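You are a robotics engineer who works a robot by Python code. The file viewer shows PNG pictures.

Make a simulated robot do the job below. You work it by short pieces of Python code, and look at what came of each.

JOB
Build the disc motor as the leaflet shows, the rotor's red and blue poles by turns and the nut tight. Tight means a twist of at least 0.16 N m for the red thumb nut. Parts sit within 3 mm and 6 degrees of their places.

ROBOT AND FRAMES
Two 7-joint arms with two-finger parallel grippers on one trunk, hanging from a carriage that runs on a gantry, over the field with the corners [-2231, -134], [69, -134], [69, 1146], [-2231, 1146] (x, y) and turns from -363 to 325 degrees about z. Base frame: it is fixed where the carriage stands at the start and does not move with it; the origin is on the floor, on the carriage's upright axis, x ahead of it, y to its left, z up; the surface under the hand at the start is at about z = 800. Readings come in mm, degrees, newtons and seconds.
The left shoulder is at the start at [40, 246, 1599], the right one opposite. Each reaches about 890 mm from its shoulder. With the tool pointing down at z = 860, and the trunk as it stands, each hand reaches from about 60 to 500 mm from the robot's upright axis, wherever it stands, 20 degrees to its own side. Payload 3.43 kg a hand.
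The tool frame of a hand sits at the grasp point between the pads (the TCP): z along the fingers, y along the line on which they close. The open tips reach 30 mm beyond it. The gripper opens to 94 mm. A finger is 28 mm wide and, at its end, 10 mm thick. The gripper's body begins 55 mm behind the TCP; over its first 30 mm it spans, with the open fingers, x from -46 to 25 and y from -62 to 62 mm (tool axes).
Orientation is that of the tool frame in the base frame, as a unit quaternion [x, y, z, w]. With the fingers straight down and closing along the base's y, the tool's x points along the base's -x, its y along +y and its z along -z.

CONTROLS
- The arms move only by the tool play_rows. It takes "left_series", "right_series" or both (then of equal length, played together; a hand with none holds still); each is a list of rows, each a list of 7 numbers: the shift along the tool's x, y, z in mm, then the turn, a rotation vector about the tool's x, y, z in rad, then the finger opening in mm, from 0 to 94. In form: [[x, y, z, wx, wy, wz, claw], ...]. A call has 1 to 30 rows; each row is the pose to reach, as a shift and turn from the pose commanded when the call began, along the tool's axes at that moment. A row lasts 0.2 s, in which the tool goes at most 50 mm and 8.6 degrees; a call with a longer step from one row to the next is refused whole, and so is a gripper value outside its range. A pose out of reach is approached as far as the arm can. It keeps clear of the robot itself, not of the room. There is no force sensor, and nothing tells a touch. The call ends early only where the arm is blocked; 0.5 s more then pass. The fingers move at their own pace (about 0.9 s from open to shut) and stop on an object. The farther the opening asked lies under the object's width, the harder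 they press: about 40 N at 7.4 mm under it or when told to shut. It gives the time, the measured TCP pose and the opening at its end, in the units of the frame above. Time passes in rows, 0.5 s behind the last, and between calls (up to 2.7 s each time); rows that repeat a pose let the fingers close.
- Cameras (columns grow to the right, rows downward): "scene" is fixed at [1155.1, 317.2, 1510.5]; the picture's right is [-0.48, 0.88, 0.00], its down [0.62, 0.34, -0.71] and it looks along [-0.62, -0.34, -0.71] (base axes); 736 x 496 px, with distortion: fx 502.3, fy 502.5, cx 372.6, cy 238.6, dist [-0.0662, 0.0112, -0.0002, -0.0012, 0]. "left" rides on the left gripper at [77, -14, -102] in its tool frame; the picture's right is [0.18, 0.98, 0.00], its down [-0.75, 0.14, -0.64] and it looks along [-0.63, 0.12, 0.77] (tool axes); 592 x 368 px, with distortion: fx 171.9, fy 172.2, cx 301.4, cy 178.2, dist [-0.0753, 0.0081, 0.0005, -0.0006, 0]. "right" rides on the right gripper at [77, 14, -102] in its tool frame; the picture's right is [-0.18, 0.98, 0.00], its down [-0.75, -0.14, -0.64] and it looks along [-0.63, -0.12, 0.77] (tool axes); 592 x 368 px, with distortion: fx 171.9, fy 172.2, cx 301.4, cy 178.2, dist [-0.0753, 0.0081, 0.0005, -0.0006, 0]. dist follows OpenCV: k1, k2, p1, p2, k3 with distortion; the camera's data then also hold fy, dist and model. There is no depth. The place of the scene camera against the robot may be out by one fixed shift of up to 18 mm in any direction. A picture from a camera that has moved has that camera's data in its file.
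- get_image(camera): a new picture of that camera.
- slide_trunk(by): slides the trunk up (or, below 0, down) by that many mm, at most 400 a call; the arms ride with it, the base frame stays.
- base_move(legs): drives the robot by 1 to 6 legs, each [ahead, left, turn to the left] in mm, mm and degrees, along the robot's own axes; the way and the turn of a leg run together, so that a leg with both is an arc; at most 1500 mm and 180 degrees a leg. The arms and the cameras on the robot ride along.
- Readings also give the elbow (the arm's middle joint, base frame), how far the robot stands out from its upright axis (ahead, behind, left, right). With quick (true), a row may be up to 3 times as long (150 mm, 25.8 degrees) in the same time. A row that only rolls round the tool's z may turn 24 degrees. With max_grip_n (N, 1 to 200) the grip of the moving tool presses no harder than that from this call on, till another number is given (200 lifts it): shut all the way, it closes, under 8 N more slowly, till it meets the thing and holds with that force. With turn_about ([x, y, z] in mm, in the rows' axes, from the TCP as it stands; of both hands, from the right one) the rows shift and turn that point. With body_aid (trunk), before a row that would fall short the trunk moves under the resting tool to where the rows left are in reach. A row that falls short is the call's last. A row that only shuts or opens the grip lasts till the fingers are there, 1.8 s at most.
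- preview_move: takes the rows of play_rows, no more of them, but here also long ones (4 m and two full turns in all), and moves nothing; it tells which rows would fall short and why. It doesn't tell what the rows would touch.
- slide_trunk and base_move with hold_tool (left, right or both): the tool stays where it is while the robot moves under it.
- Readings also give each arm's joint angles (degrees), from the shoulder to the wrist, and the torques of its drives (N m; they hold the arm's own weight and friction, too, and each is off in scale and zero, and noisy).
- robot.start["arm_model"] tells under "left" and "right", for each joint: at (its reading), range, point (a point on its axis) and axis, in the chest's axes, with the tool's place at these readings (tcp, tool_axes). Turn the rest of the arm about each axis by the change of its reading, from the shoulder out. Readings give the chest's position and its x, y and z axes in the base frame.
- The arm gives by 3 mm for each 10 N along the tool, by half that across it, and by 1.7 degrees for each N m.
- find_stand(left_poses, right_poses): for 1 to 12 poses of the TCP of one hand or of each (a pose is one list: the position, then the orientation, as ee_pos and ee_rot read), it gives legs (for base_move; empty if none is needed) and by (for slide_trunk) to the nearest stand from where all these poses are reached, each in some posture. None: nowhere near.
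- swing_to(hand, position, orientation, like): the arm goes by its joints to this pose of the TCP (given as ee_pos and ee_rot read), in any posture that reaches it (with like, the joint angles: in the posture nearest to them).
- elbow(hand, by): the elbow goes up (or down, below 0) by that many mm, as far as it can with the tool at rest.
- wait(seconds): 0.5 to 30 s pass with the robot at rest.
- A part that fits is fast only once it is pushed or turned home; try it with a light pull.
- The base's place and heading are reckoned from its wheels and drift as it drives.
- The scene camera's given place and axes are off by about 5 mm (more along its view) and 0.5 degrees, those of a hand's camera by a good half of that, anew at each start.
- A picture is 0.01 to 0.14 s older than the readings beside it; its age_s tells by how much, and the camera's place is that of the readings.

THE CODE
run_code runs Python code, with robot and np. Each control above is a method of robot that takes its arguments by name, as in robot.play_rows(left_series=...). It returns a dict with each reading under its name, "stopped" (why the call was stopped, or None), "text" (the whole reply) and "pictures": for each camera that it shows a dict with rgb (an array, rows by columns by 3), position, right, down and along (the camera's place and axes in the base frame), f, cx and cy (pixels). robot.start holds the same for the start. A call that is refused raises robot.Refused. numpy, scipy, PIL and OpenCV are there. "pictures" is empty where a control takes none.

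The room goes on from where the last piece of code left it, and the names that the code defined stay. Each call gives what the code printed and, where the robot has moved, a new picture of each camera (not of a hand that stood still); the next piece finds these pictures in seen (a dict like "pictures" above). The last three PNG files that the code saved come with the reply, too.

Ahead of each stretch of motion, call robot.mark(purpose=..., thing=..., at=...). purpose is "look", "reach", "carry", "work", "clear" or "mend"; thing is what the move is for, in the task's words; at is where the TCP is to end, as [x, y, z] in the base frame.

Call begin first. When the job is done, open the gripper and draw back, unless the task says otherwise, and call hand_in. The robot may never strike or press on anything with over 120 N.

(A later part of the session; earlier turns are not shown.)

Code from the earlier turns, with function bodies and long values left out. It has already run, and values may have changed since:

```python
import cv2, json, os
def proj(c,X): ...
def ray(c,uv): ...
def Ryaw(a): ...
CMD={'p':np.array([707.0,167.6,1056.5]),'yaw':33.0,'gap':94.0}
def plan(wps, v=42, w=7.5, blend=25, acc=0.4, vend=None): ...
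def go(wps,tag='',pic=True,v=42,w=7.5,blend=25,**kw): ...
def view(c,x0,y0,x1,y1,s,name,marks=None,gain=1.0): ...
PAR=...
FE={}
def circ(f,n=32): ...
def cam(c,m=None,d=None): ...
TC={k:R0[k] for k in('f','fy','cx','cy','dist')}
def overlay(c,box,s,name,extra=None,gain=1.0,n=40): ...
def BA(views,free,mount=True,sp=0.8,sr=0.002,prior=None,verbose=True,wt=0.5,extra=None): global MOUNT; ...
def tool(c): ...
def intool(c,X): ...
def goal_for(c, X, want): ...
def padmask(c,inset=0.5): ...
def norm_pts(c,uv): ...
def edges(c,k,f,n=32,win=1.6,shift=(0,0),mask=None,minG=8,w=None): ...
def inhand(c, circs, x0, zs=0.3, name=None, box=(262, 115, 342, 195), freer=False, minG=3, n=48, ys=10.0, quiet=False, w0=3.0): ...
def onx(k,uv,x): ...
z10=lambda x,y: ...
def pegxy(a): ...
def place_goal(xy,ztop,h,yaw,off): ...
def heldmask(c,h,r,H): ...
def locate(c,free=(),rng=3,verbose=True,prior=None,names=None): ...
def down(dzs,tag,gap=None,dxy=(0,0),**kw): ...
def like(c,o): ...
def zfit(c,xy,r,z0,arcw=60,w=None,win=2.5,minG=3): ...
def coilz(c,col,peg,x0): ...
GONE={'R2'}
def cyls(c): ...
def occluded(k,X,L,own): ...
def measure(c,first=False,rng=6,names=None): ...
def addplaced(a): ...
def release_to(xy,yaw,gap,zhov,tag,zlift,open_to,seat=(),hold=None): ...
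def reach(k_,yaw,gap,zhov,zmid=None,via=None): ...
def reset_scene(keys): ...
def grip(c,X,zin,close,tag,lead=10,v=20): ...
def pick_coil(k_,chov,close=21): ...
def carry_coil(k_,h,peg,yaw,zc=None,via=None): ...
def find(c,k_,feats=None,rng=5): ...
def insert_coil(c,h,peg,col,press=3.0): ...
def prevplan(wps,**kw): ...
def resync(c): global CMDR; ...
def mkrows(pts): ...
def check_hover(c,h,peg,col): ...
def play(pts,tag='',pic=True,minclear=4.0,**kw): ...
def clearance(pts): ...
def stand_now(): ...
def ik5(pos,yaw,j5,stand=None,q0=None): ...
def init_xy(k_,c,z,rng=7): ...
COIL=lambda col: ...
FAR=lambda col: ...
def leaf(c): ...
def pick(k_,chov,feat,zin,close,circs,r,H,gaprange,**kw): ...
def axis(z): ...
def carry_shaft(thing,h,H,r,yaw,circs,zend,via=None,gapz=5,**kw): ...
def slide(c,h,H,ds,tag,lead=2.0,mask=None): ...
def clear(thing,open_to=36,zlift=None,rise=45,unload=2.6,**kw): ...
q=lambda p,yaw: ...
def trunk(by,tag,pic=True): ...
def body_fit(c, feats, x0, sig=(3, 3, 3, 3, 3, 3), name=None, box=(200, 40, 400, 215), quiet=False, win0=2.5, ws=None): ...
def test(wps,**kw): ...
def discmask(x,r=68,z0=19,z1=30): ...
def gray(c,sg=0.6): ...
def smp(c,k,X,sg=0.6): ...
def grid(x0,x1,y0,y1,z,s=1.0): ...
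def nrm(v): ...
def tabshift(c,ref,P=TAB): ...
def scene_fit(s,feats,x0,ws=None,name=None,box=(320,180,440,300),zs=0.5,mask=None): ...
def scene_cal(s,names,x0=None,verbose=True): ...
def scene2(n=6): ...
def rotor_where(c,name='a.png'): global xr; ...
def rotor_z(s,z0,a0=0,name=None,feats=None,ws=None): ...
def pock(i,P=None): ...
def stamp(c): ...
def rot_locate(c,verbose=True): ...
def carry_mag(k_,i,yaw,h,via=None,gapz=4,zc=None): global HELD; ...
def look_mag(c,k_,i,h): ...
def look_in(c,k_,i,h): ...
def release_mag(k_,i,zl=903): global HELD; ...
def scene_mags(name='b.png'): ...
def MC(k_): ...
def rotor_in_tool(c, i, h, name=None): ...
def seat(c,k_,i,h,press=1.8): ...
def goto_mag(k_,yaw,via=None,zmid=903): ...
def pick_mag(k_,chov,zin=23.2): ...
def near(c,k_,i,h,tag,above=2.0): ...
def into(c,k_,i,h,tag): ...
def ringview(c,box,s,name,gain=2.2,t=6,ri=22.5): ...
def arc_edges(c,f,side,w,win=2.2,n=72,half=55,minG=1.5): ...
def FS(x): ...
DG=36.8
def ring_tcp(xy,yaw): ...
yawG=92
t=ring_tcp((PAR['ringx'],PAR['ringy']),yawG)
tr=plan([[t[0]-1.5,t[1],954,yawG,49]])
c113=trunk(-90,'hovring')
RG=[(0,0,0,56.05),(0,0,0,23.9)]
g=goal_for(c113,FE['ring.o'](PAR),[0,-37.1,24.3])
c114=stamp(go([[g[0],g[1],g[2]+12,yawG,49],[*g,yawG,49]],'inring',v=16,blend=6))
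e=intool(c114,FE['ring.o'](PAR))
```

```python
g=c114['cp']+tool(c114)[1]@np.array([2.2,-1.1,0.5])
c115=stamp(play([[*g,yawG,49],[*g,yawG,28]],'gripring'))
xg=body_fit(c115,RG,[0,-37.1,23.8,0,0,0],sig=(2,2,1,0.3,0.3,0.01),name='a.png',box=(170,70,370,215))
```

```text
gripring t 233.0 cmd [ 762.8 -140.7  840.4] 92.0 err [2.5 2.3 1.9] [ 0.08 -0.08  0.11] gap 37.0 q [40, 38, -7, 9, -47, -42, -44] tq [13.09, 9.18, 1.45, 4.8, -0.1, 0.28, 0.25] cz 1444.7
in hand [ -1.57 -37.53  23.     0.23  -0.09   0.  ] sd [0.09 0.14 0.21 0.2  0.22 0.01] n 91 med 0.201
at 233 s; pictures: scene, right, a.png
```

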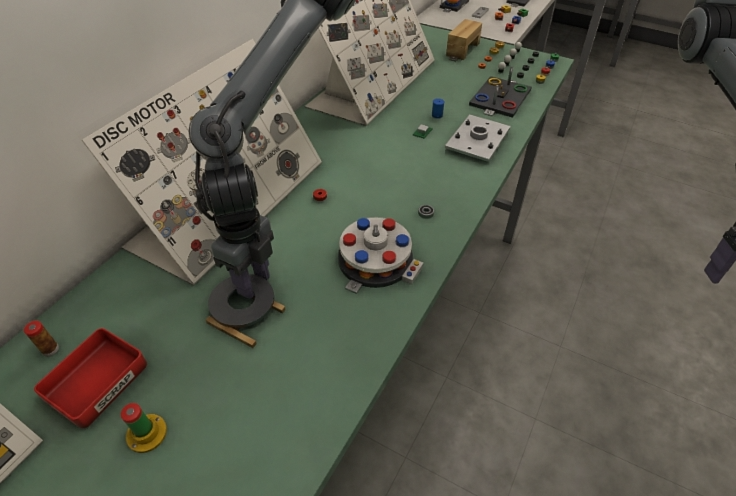

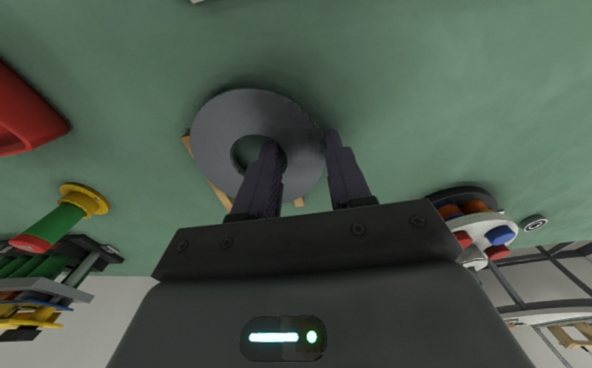

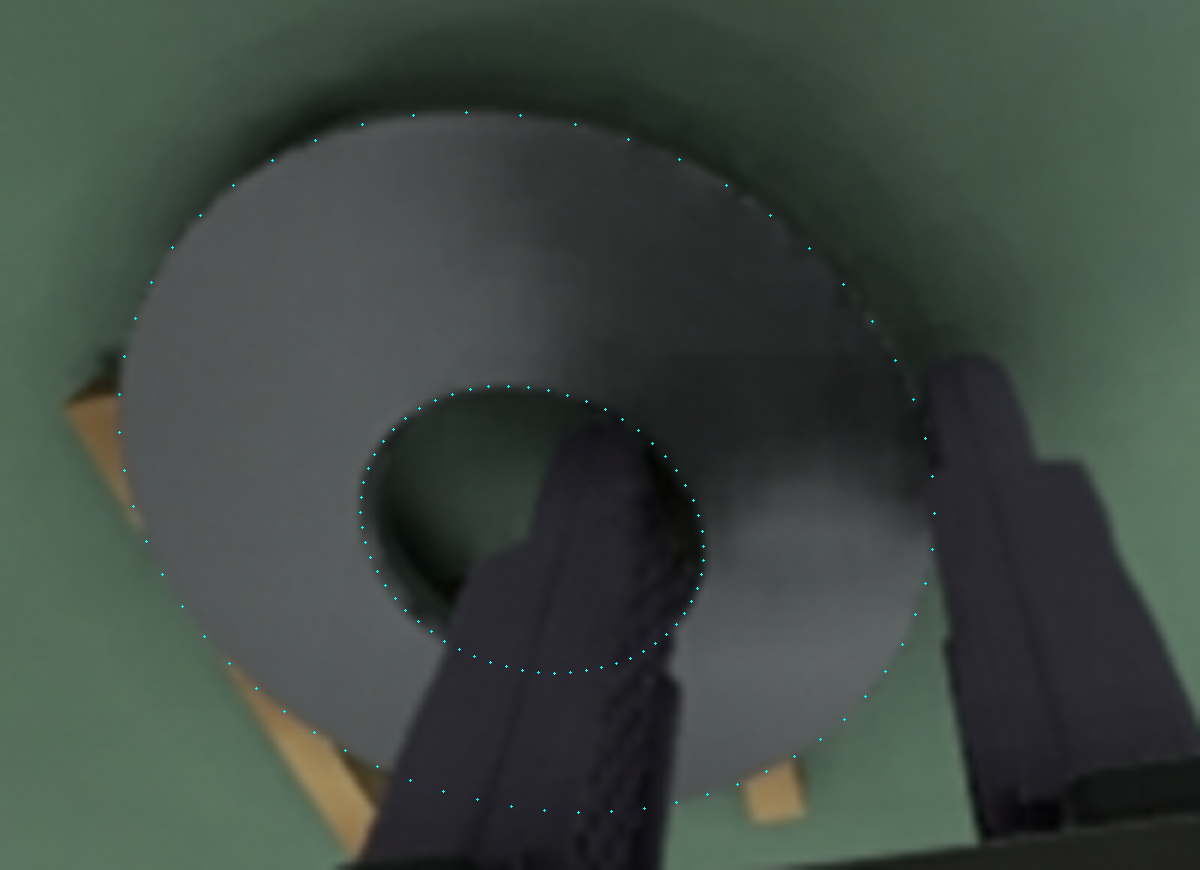

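```python
robot.mark(purpose='carry',thing='grey steel ring',at=[559,-1,898])
GONE.add('ring')
c116=stamp(down([-3,-7,-11],'liftring'))
xg=body_fit(c116,RG,xg,sig=(2,2,1,2,2,0.01),name='a.png',box=(170,70,370,215))
s=scene2(); view(s,190,230,300,350,9,'b.png',gain=1.4);None
```

```text
liftring t 235.0 cmd [ 762.8 -140.7  851.4] 92.0 err [4.7 3.3 3.3] [-0.16 -0.    0.27] gap 37.0 q [37, 39, -6, 15, -51, -44, -40] tq [15.04, 11.97, 1.79, 5.35, -0.11, 0.5, 0.34] cz 1446.6
in hand [ -1.58 -37.45  23.27   0.49  -0.37   0.  ] sd [0.1  0.16 0.27 0.26 0.32 0.01] n 91 med 0.212
at 235 s; pictures: scene, right, a.png, b.png
```

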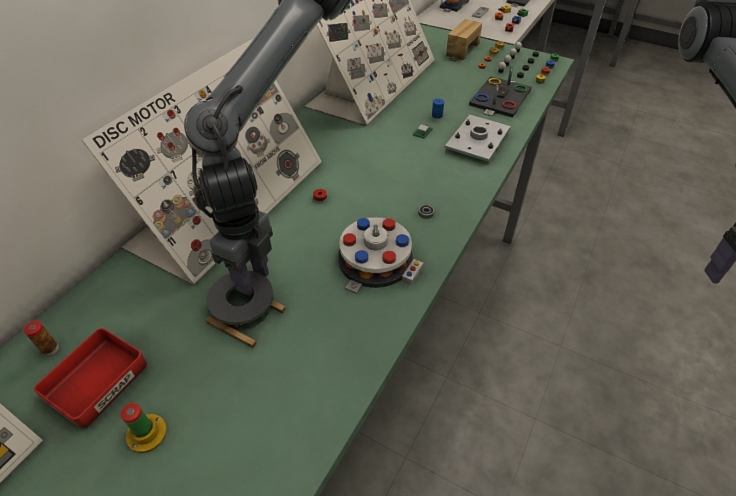

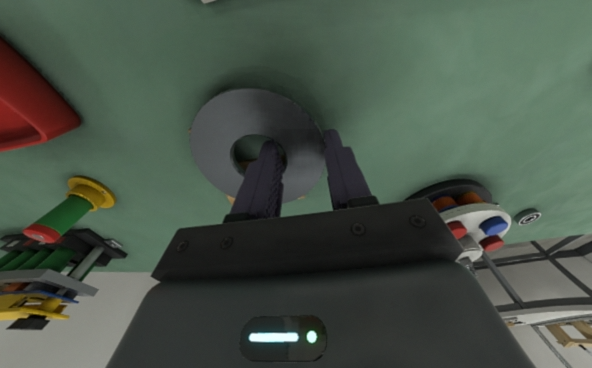

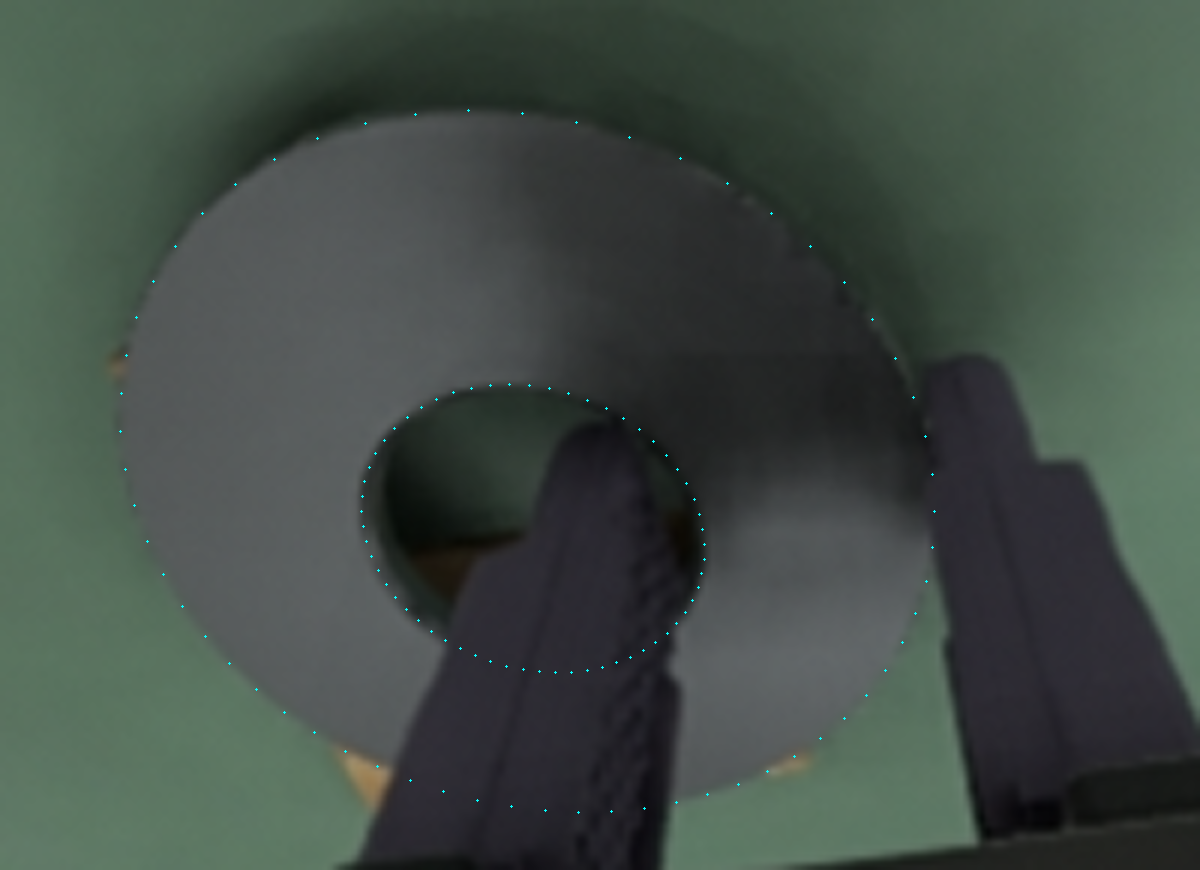

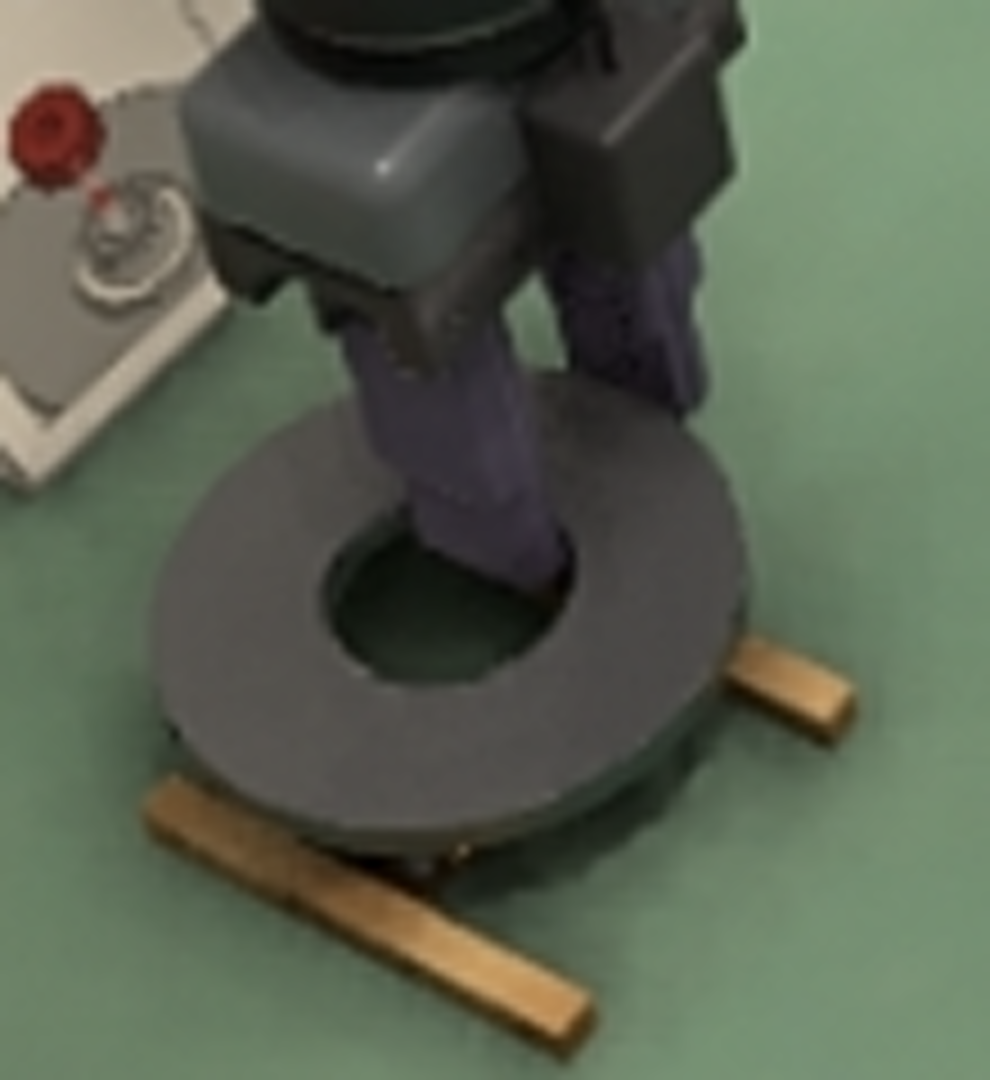

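```python
kt=cam(TC)
for uv in ([170+1040/6,70+462/6],[170+1085/6,70+465/6],[170+528/6,70+545/6],[170+490/6,70+556/6],[170+935/6,70+362/6],[170+1000/6,70+360/6]):
    v=ray(kt,np.array([uv]))[0]; o=kt['position']
    print(np.round(uv,1),[(o+v*(xx-o[0])/v[0]).round(1) for xx in(14,12,10)])
c117=trunk(80,'ringup')
xg=body_fit(c117,RG,xg,sig=(2,2,1,2,2,0.01))
```

```text
[343.3 147. ] [array([14. , 28.7, -3.9]), array([12. , 29.3, -0.6]), array([10. , 29.8,  2.7])]
[350.8 147.5] [array([14. , 32.9, -5.8]), array([12. , 33.6, -2.6]), array([10. , 34.3,  0.6])]
[258.  160.8] [array([ 14. , -26.8,  -3.6]), array([ 12. , -28.2,  -0.3]), array([ 10. , -29.6,   3. ])]
[251.7 162.7] [array([ 14. , -31. ,  -4.5]), array([ 12. , -32.6,  -1.2]), array([ 10. , -34.1,   2. ])]
[325.8 130.3] [array([14. , 20.9, 23.6]), array([12. , 21.2, 27.9]), array([10. , 21.5, 32.1])]
[336.7 130. ] [array([14. , 28.7, 21.1]), array([12. , 29.2, 25.3]), array([10. , 29.7, 29.5])]
ringup t 236.7 chest [61.7, 130.6, 1525.9] dz 79.3 tcp moved [ 0.5 -0.7 80.5] err [5.2 2.6 4.5] tq [14.23, 11.58, 2.03, 5.15, 0.19, 0.33, 0.3] gap 37.0
in hand [ -1.52 -37.64  22.33  -0.48   0.74   0.  ] sd [0.12 0.17 0.23 0.24 0.31 0.01] n 87 med 0.163
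at 237 s; pictures: scene, right, left
```

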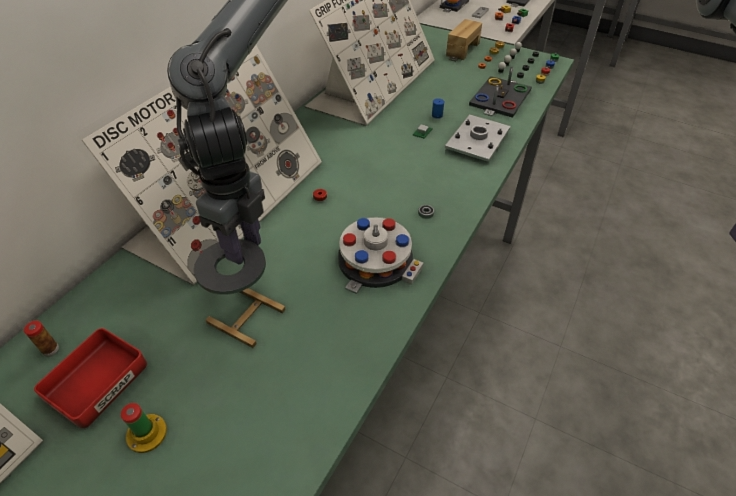

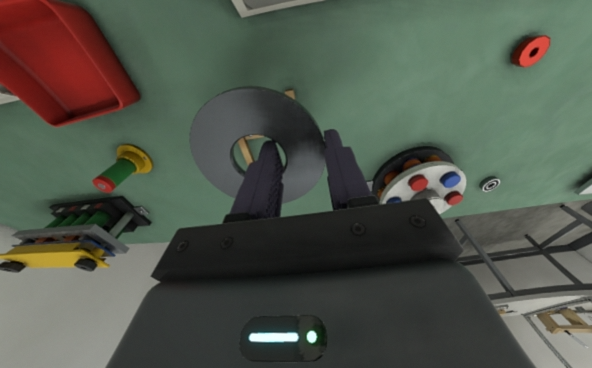

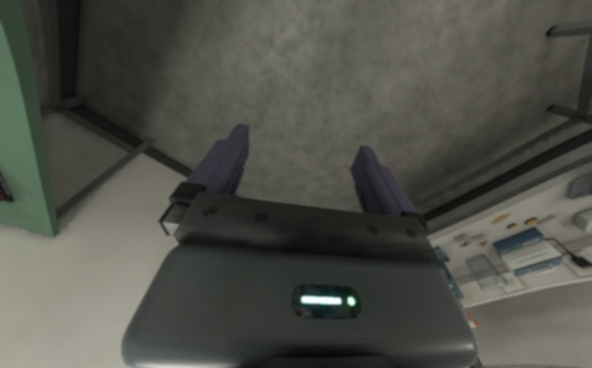

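```python
hG=np.array([-1.55,-37.55,22.9]); yawP=112
g=place_goal(axis(0)[:2],PAR['zs']+5+7.1,hG,yawP,np.array([0.5,-0.5,2.0])); print(g)
p=CMD['p']
c118=stamp(go([[g[0],g[1],934,yawP,28],[*g,yawP,28]],'hovhub',v=32,blend=12,minclear=2))
xg=body_fit(c118,RG,[*hG,0,0,0],sig=(1,1,0.3,0.3,0.3,0.01))
def ringmask(hh):
    k=cam(TC); m=np.zeros((368,592),np.uint8)
    uv=np.vstack([proj(k,circ((hh[0],hh[1],hh[2]+dz,57.5),48)) for dz in(0,8)]); cv2.fillConvexPoly(m,cv2.convexHull(np.round(uv).astype(np.int32)),1); return m
c118['extra_mask']=ringmask(hG)
print('raw axis in tool',intool(c118,axis(PAR['zh'])).round(2))
overlay(c118,(150,50,400,220),5,'a.png',gain=1.3)
s=scene2(); view(s,320,170,440,290,10,'b.png',gain=1.3);None
```

```text
[558.44496874  -3.25941219 921.9       ]
hovhub t 239.8 cmd [558.4  -3.3 921.9] 112.0 err [1.8 0.7 4.5] [-0.32 -0.06 -0.08] gap 37.1 q [-2, 35, -7, 84, -70, -54, -2] tq [8.03, 8.16, 5.73, 6.16, 0.1, 0.17, 0.2] cz 1525.5
in hand [-1.490e+00 -3.765e+01  2.284e+01 -1.000e-02  1.100e-01  0.000e+00] sd [0.11 0.14 0.17 0.2  0.22 0.01] n 92 med 0.177
raw axis in tool [ -1.7  -35.02  56.79]
at 240 s; pictures: scene, right, a.png, b.png
```

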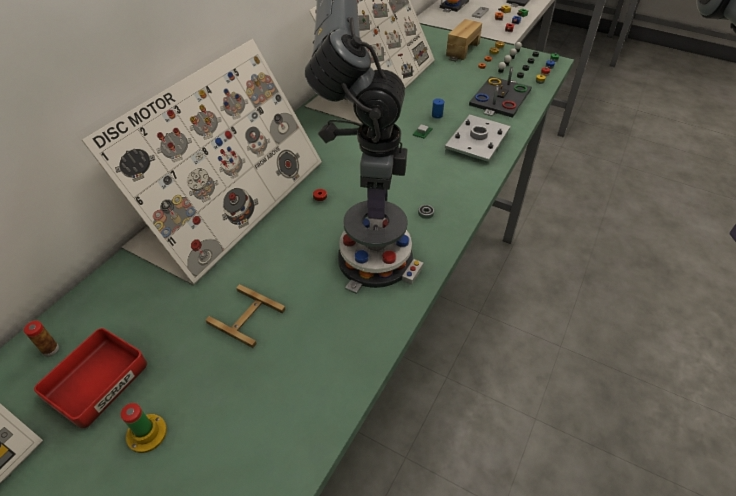

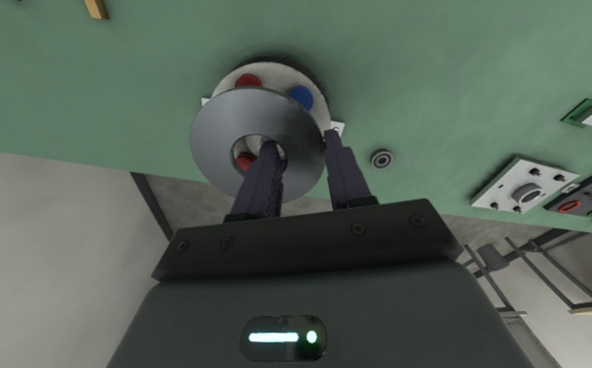

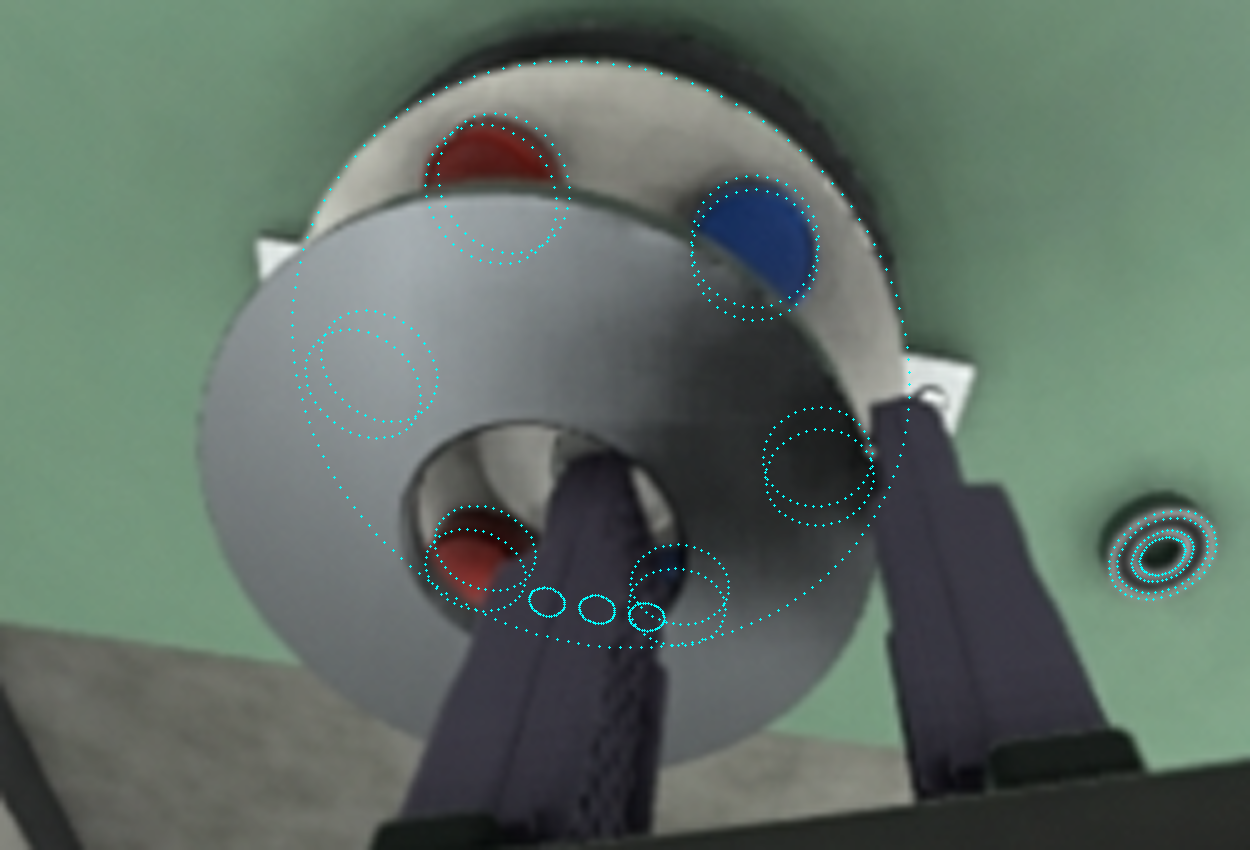

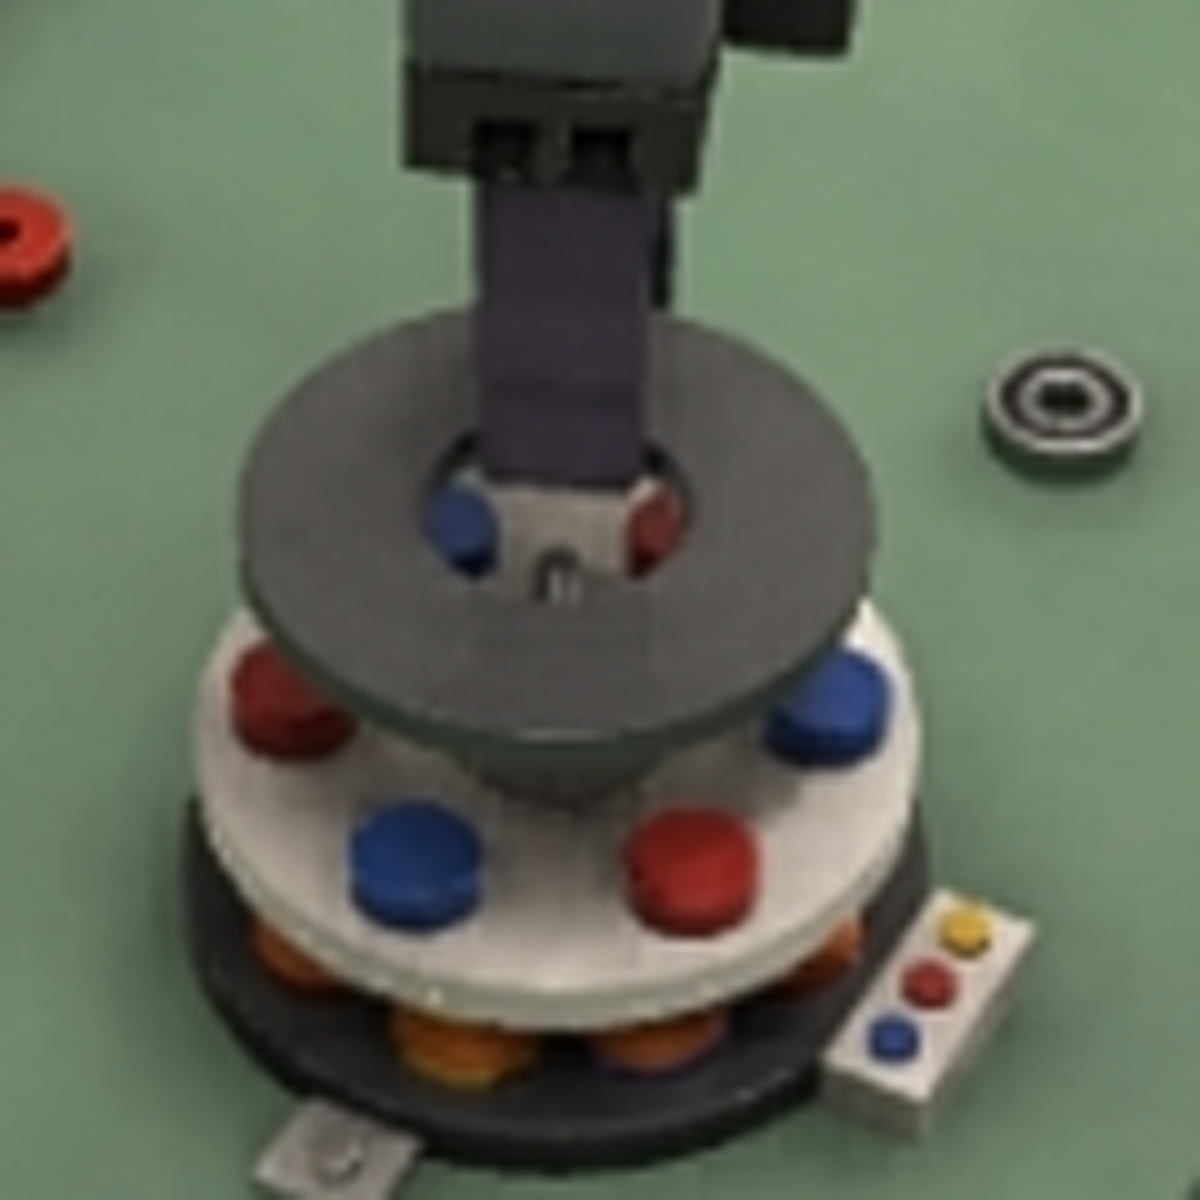

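```python
RGW=[(0,0,0,56.05),(0,0,0,23.9)]
def ring_where(c,name='b.png',hh=None):
    hh=hG if hh is None else hh
    c['extra_mask']=ringmask(hh); c['skip']|={'rot.k%d'%j for j in range(6)}|{'ty','tr','tb'}
    locate(c,['ra'],prior={'ra':0.3}); print({n:len(e['uv']) for n,e in c['E'].items()})
    A=intool(c,[PAR['rotx'],PAR['roty'],PAR['zh']]); pt,Rt=tool(c); Xr=pt+Rt@hh
    s=scene2(); m=np.zeros((496,736),np.uint8)
    xs=scene_fit(s,RGW,[*Xr,0],zs=0.05,name=name,box=(330,190,425,285))
    print('hub top in tool',A.round(2),'off',(A-hh).round(2),'| ring by hand',Xr.round(2),'by scene',xs[:3].round(2),'scene-hand in tool',(Rt.T@(xs[:3]-Xr)).round(2),'tips above hub',round(A[2]-30,2))
    return A,Rt.T@(xs[:3]-Xr)
A,ds=ring_where(c118)
overlay(c118,(150,50,400,220),5,'a.png',gain=1.3);None
```

```text
ra=-2.07(0.21)
  hovhub d [-0.1   0.01  0.55] [ 0.01  0.02 -0.  ] n 162 med 0.236 tcp-cmd [2.66 0.67 3.38] [-0.26 -0.07 -0.1 ]
{'brg2.o': 26, 'brg2.a': 31, 'brg2.b': 32, 'brg2.i': 20, 'rot.o': 38, 'M4.o': 14}
hub top in tool [ -1.65 -35.18  57.35] off [-0.1   2.37 34.45] | ring by hand [595.4   12.75 902.35] by scene [594.29  11.89 902.35] scene-hand in tool [0.38 1.34 0.  ] tips above hub 27.35
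at 240 s; pictures: b.png, a.png
```

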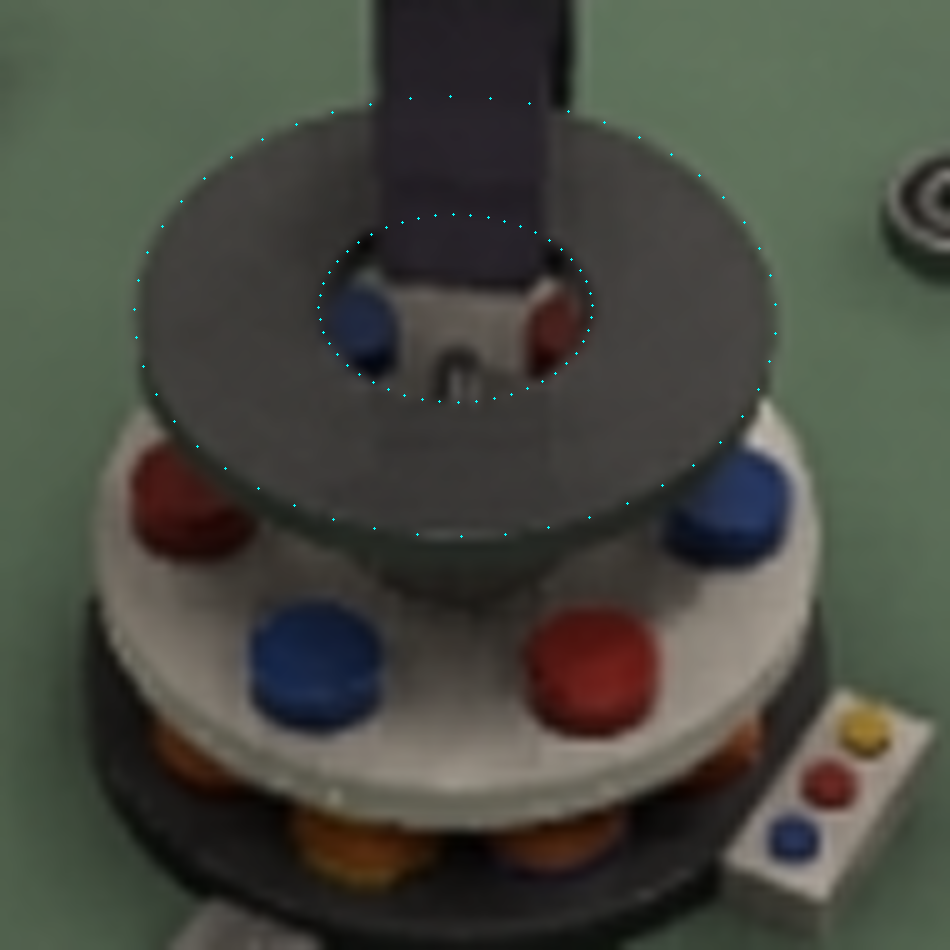

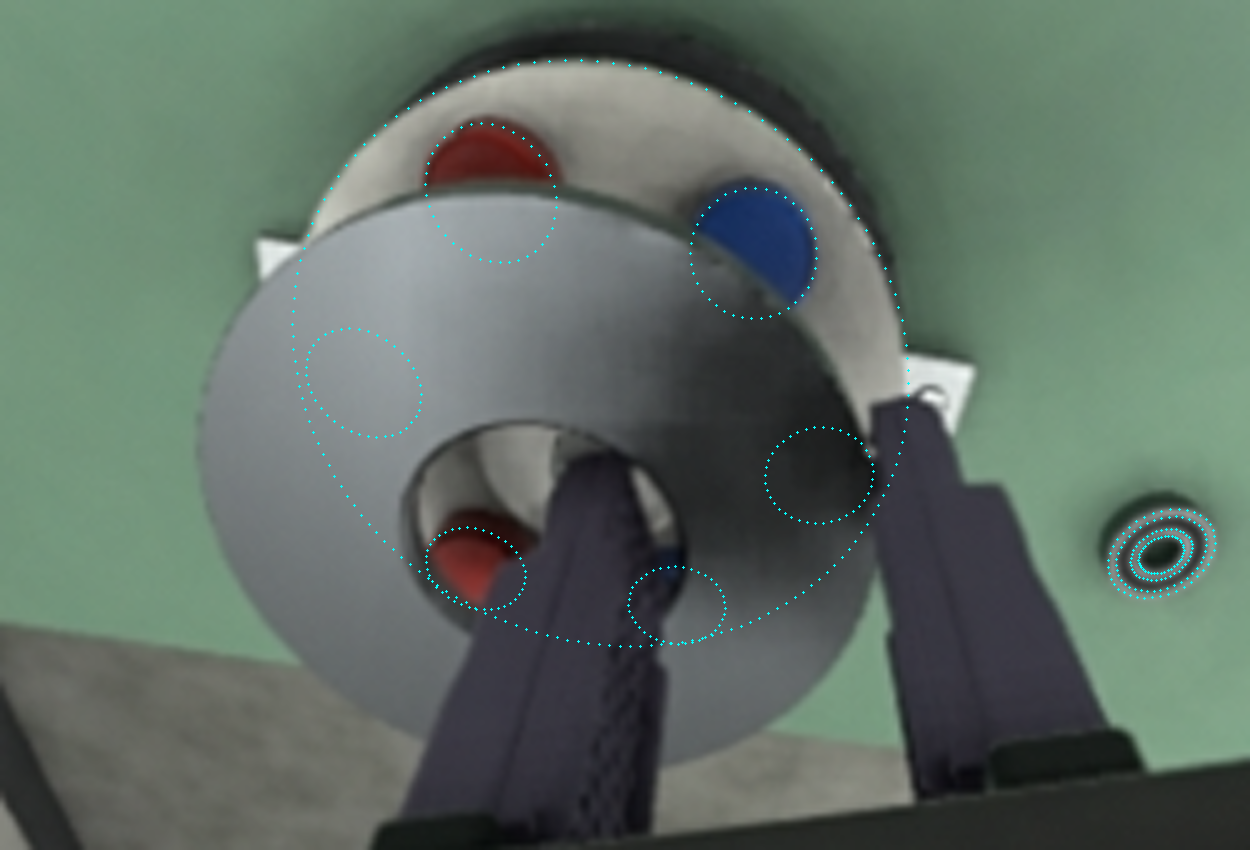

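```python
dd=tool(c118)[1]@np.array([-0.4,2.2,0])
c119=stamp(down([3,8,13,16],'ring1',dxy=dd[:2],minclear=None))
A,ds=ring_where(c119)
overlay(c119,(150,50,400,220),5,'a.png',gain=1.3);None
```

```text
ring1 t 240.9 cmd [556.3  -3.7 905.9] 112.0 err [4.6 2.  3.6] [-0.25  0.03 -0.24] gap 37.1 q [-2, 35, -9, 81, -66, -53, -6] tq [7.34, 8.38, 5.38, 6.53, 0.09, 0.26, 0.22] cz 1525.4
ra=-2.06(0.23)
  ring1 d [0.2  0.86 0.51] [ 0.03 -0.03  0.06] n 164 med 0.304 tcp-cmd [4.31 1.83 3.92] [-0.3   0.   -0.18]
{'brg2.o': 26, 'brg2.a': 32, 'brg2.b': 32, 'brg2.i': 20, 'rot.o': 35, 'M4.o': 11, 'M5.o': 7}
hub top in tool [ -0.76 -35.47  41.84] off [ 0.79  2.08 18.94] | ring by hand [594.84  13.4  886.83] by scene [593.85  12.51 886.83] scene-hand in tool [0.46 1.25 0.01] tips above hub 11.84
at 241 s; pictures: scene, right, b.png, a.png
```

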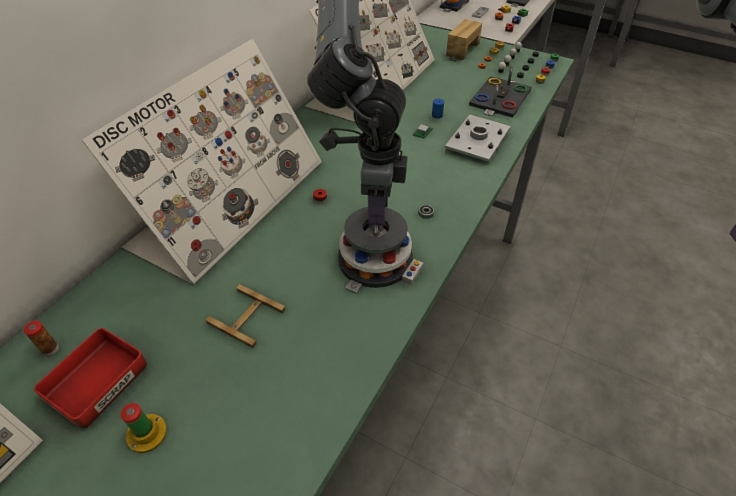

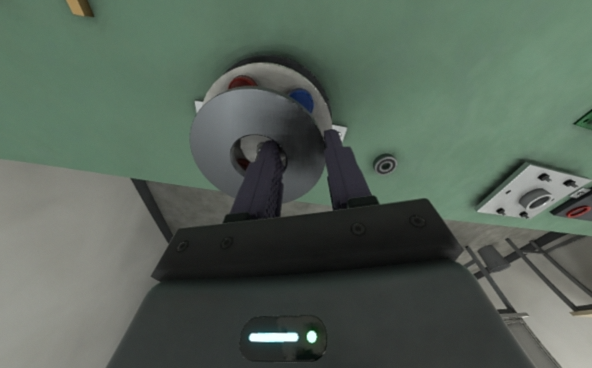

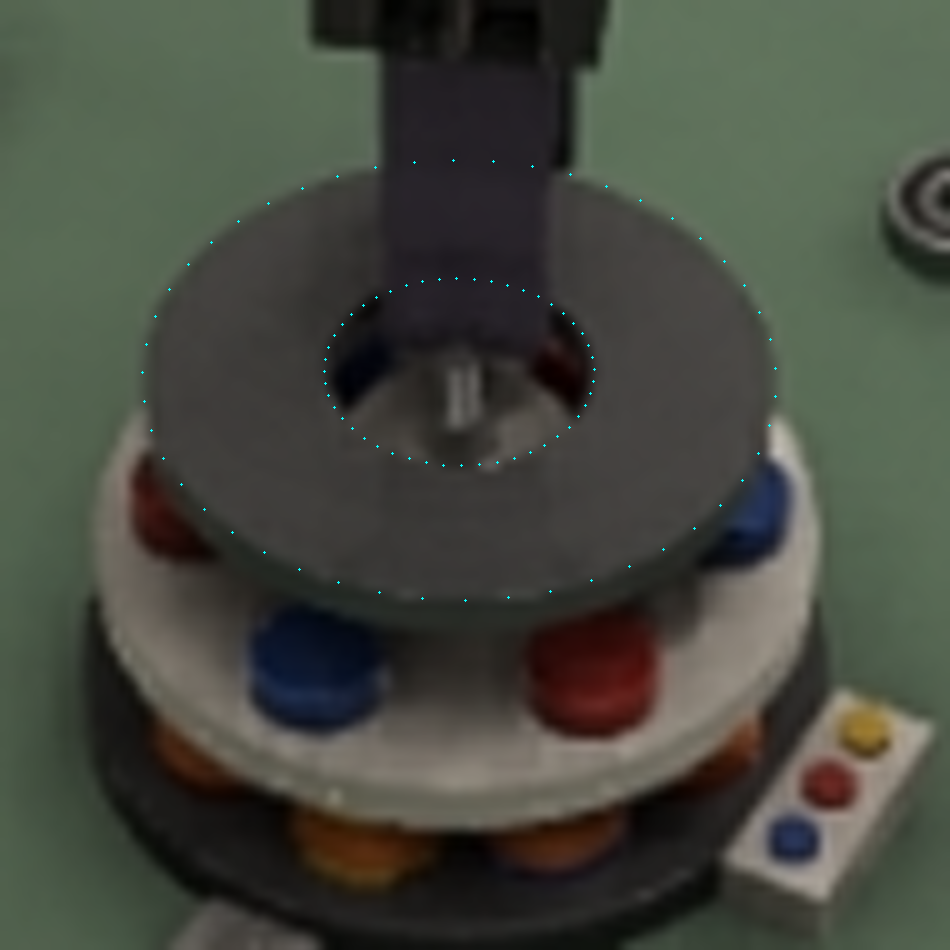

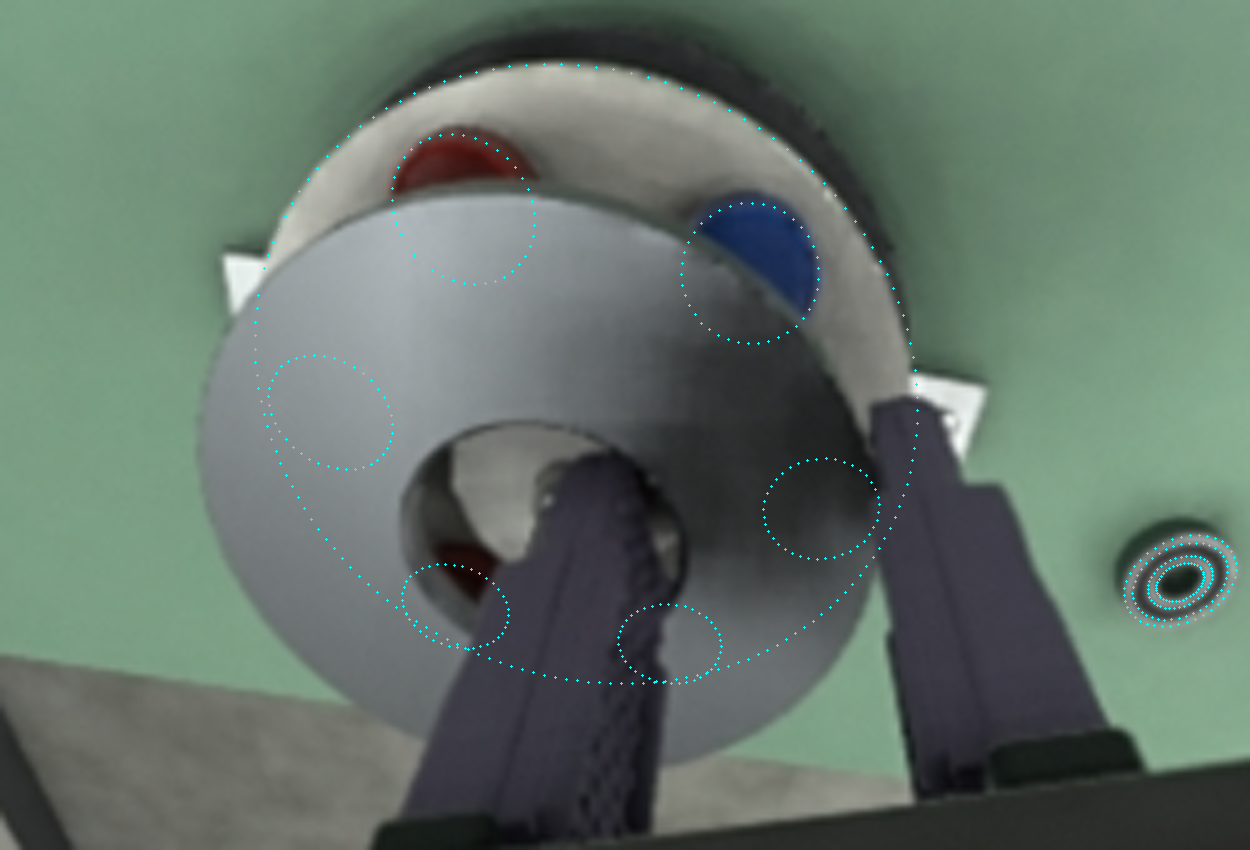

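```python
dd=tool(c119)[1]@np.array([0.45,1.9,0])
c120=stamp(down([1,4,7.5],'ring2',dxy=dd[:2],minclear=None))
A,ds=ring_where(c120)
overlay(c120,(215,120,305,195),14,'a.png',extra=[(PAR['rotx'],PAR['roty'],PAR['zh'],20.6),(PAR['rotx'],PAR['roty'],PAR['zh'],6.35)],gain=1.8);None
```

```text
ring2 t 241.8 cmd [554.7  -4.8 898.4] 112.0 err [4.2 1.  4.5] [-0.25  0.03 -0.14] gap 37.1 q [-2, 35, -10, 80, -64, -52, -7] tq [7.87, 8.51, 5.77, 7.14, 0.19, 0.13, 0.16] cz 1525.4
ra=-2.08(0.24)
  ring2 d [1.05 0.44 1.1 ] [ 0.06 -0.01 -0.03] n 147 med 0.286 tcp-cmd [4.68 1.84 4.51] [-0.28 -0.06 -0.12]
{'brg2.o': 23, 'brg2.a': 28, 'brg2.b': 32, 'brg2.i': 20, 'rot.o': 33, 'M4.o': 10}
hub top in tool [ -1.28 -36.97  34.97] off [ 0.27  0.58 12.07] | ring by hand [593.63  12.33 879.97] by scene [592.62  11.37 879.97] scene-hand in tool [0.51 1.29 0.01] tips above hub 4.97
at 242 s; pictures: scene, right, b.png, a.png
```

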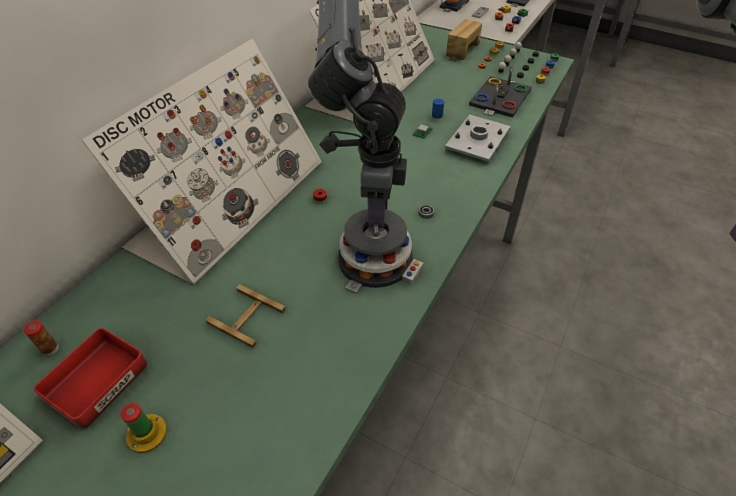

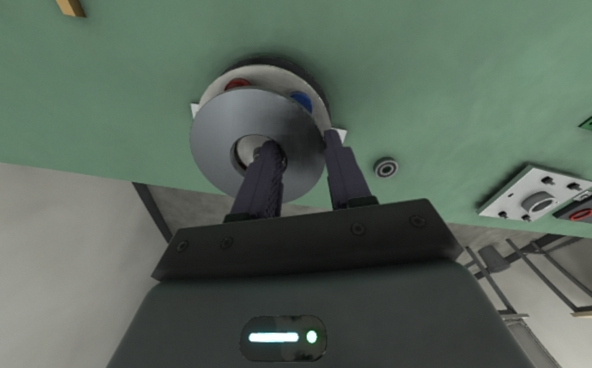

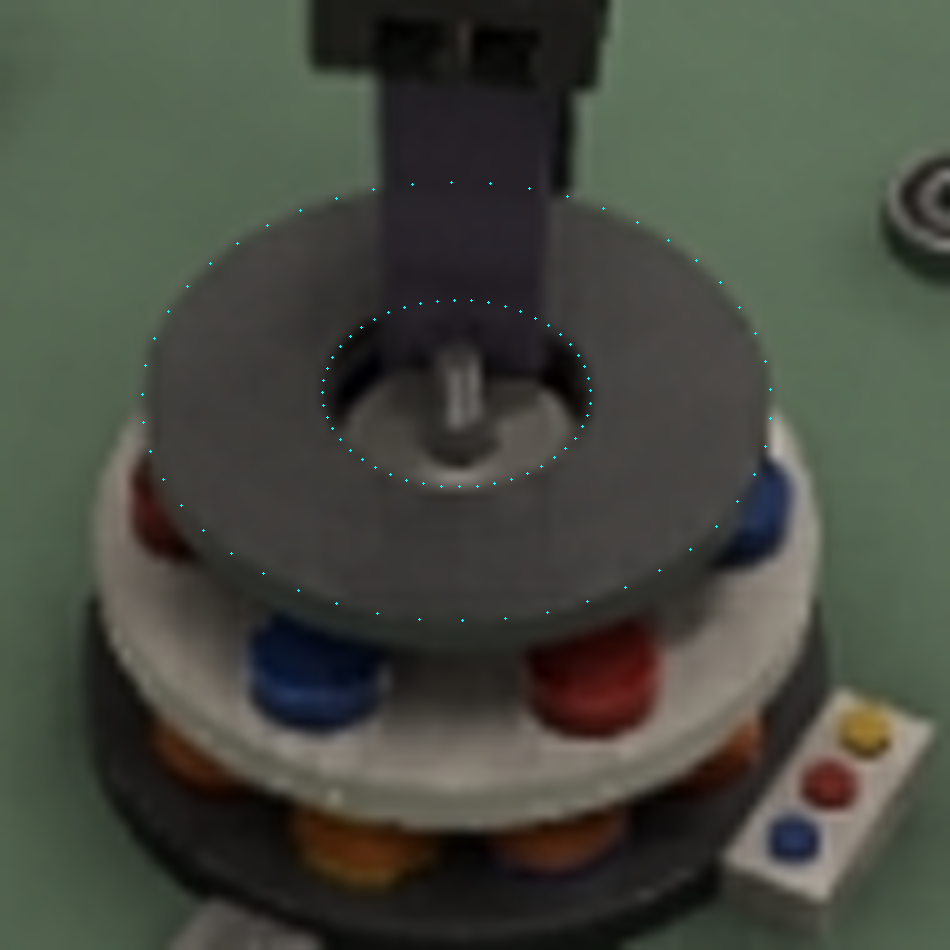

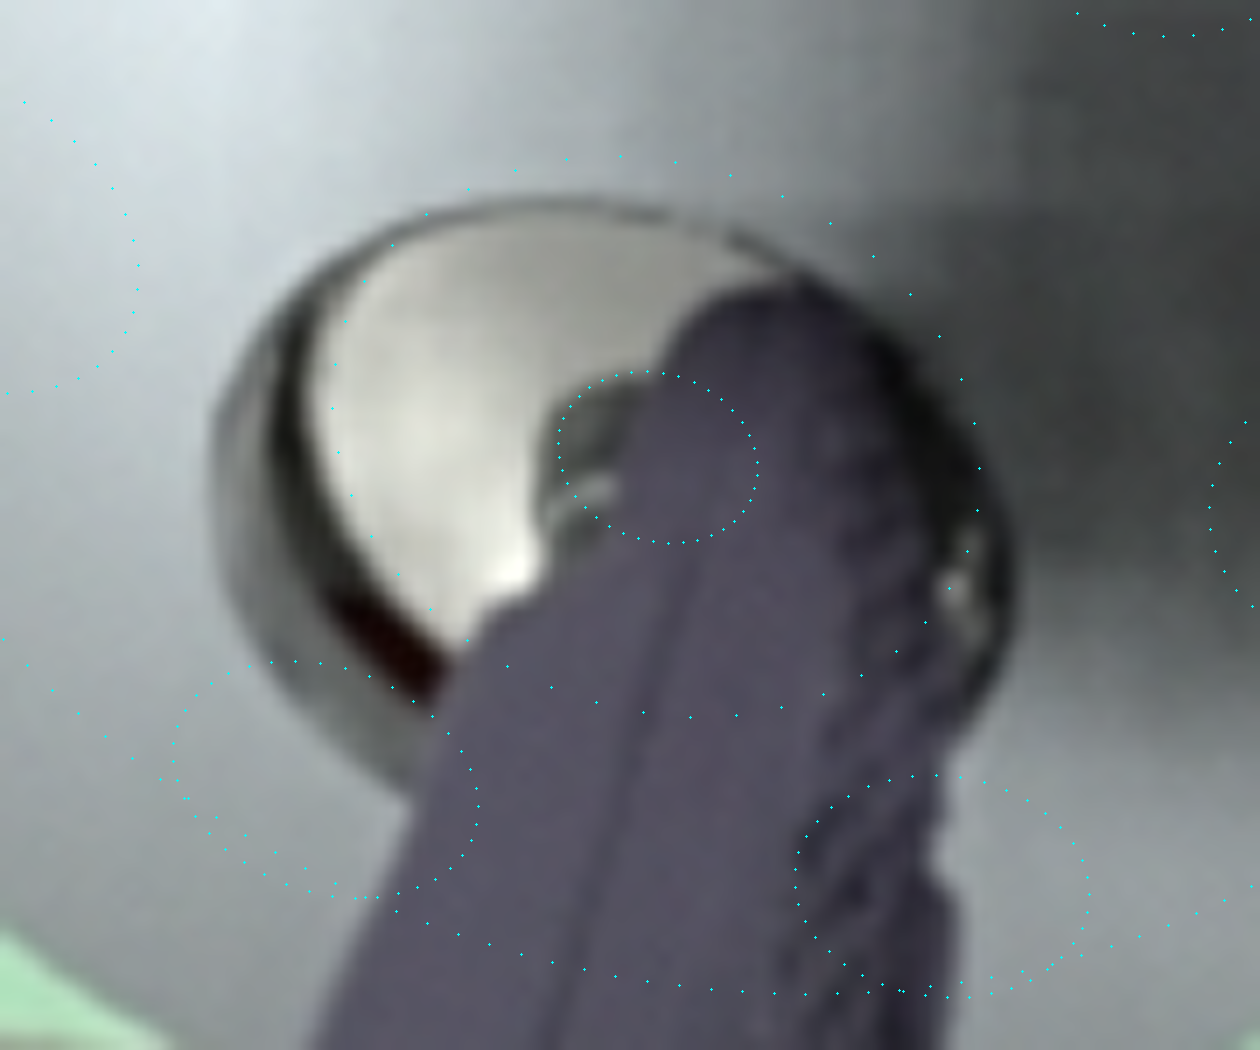

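```python
c121=stamp(down([2,4,5],'ring3',minclear=None))
A,ds=ring_where(c121)
xg=body_fit(c121,RG,[*hG,0,0,0],sig=(1,1,0.3,0.3,0.3,0.01))
overlay(c121,(215,120,305,195),14,'a.png',extra=[(PAR['rotx'],PAR['roty'],PAR['zh'],20.6),(PAR['rotx'],PAR['roty'],PAR['zh'],6.35)],gain=1.8);None
```

```text
ring3 t 242.9 cmd [554.7  -4.8 893.4] 112.0 err [4.7 2.2 4. ] [-0.25  0.03 -0.24] gap 37.1 q [-2, 34, -10, 80, -63, -52, -8] tq [7.56, 8.09, 5.12, 7.24, 0.24, 0.27, 0.07] cz 1525.5
ra=-1.98(0.23)
  ring3 d [1.3  0.17 1.98] [ 0.08  0.01 -0.06] n 154 med 0.307 tcp-cmd [4.8  1.99 4.38] [-0.29 -0.06 -0.23]
{'brg2.o': 23, 'brg2.a': 28, 'brg2.b': 32, 'brg2.i': 20, 'rot.o': 35, 'M4.o': 7, 'M5.o': 8}
hub top in tool [ -1.24 -36.8   29.85] off [0.31 0.75 6.95] | ring by hand [593.77  12.41 874.84] by scene [592.73  11.38 874.84] scene-hand in tool [0.57 1.35 0.  ] tips above hub -0.15
in hand [-1.440e+00 -3.763e+01  2.282e+01 -3.000e-02  2.000e-01  0.000e+00] sd [0.1  0.12 0.16 0.18 0.21 0.01] n 94 med 0.15
at 243 s; pictures: scene, right, b.png, a.png
```

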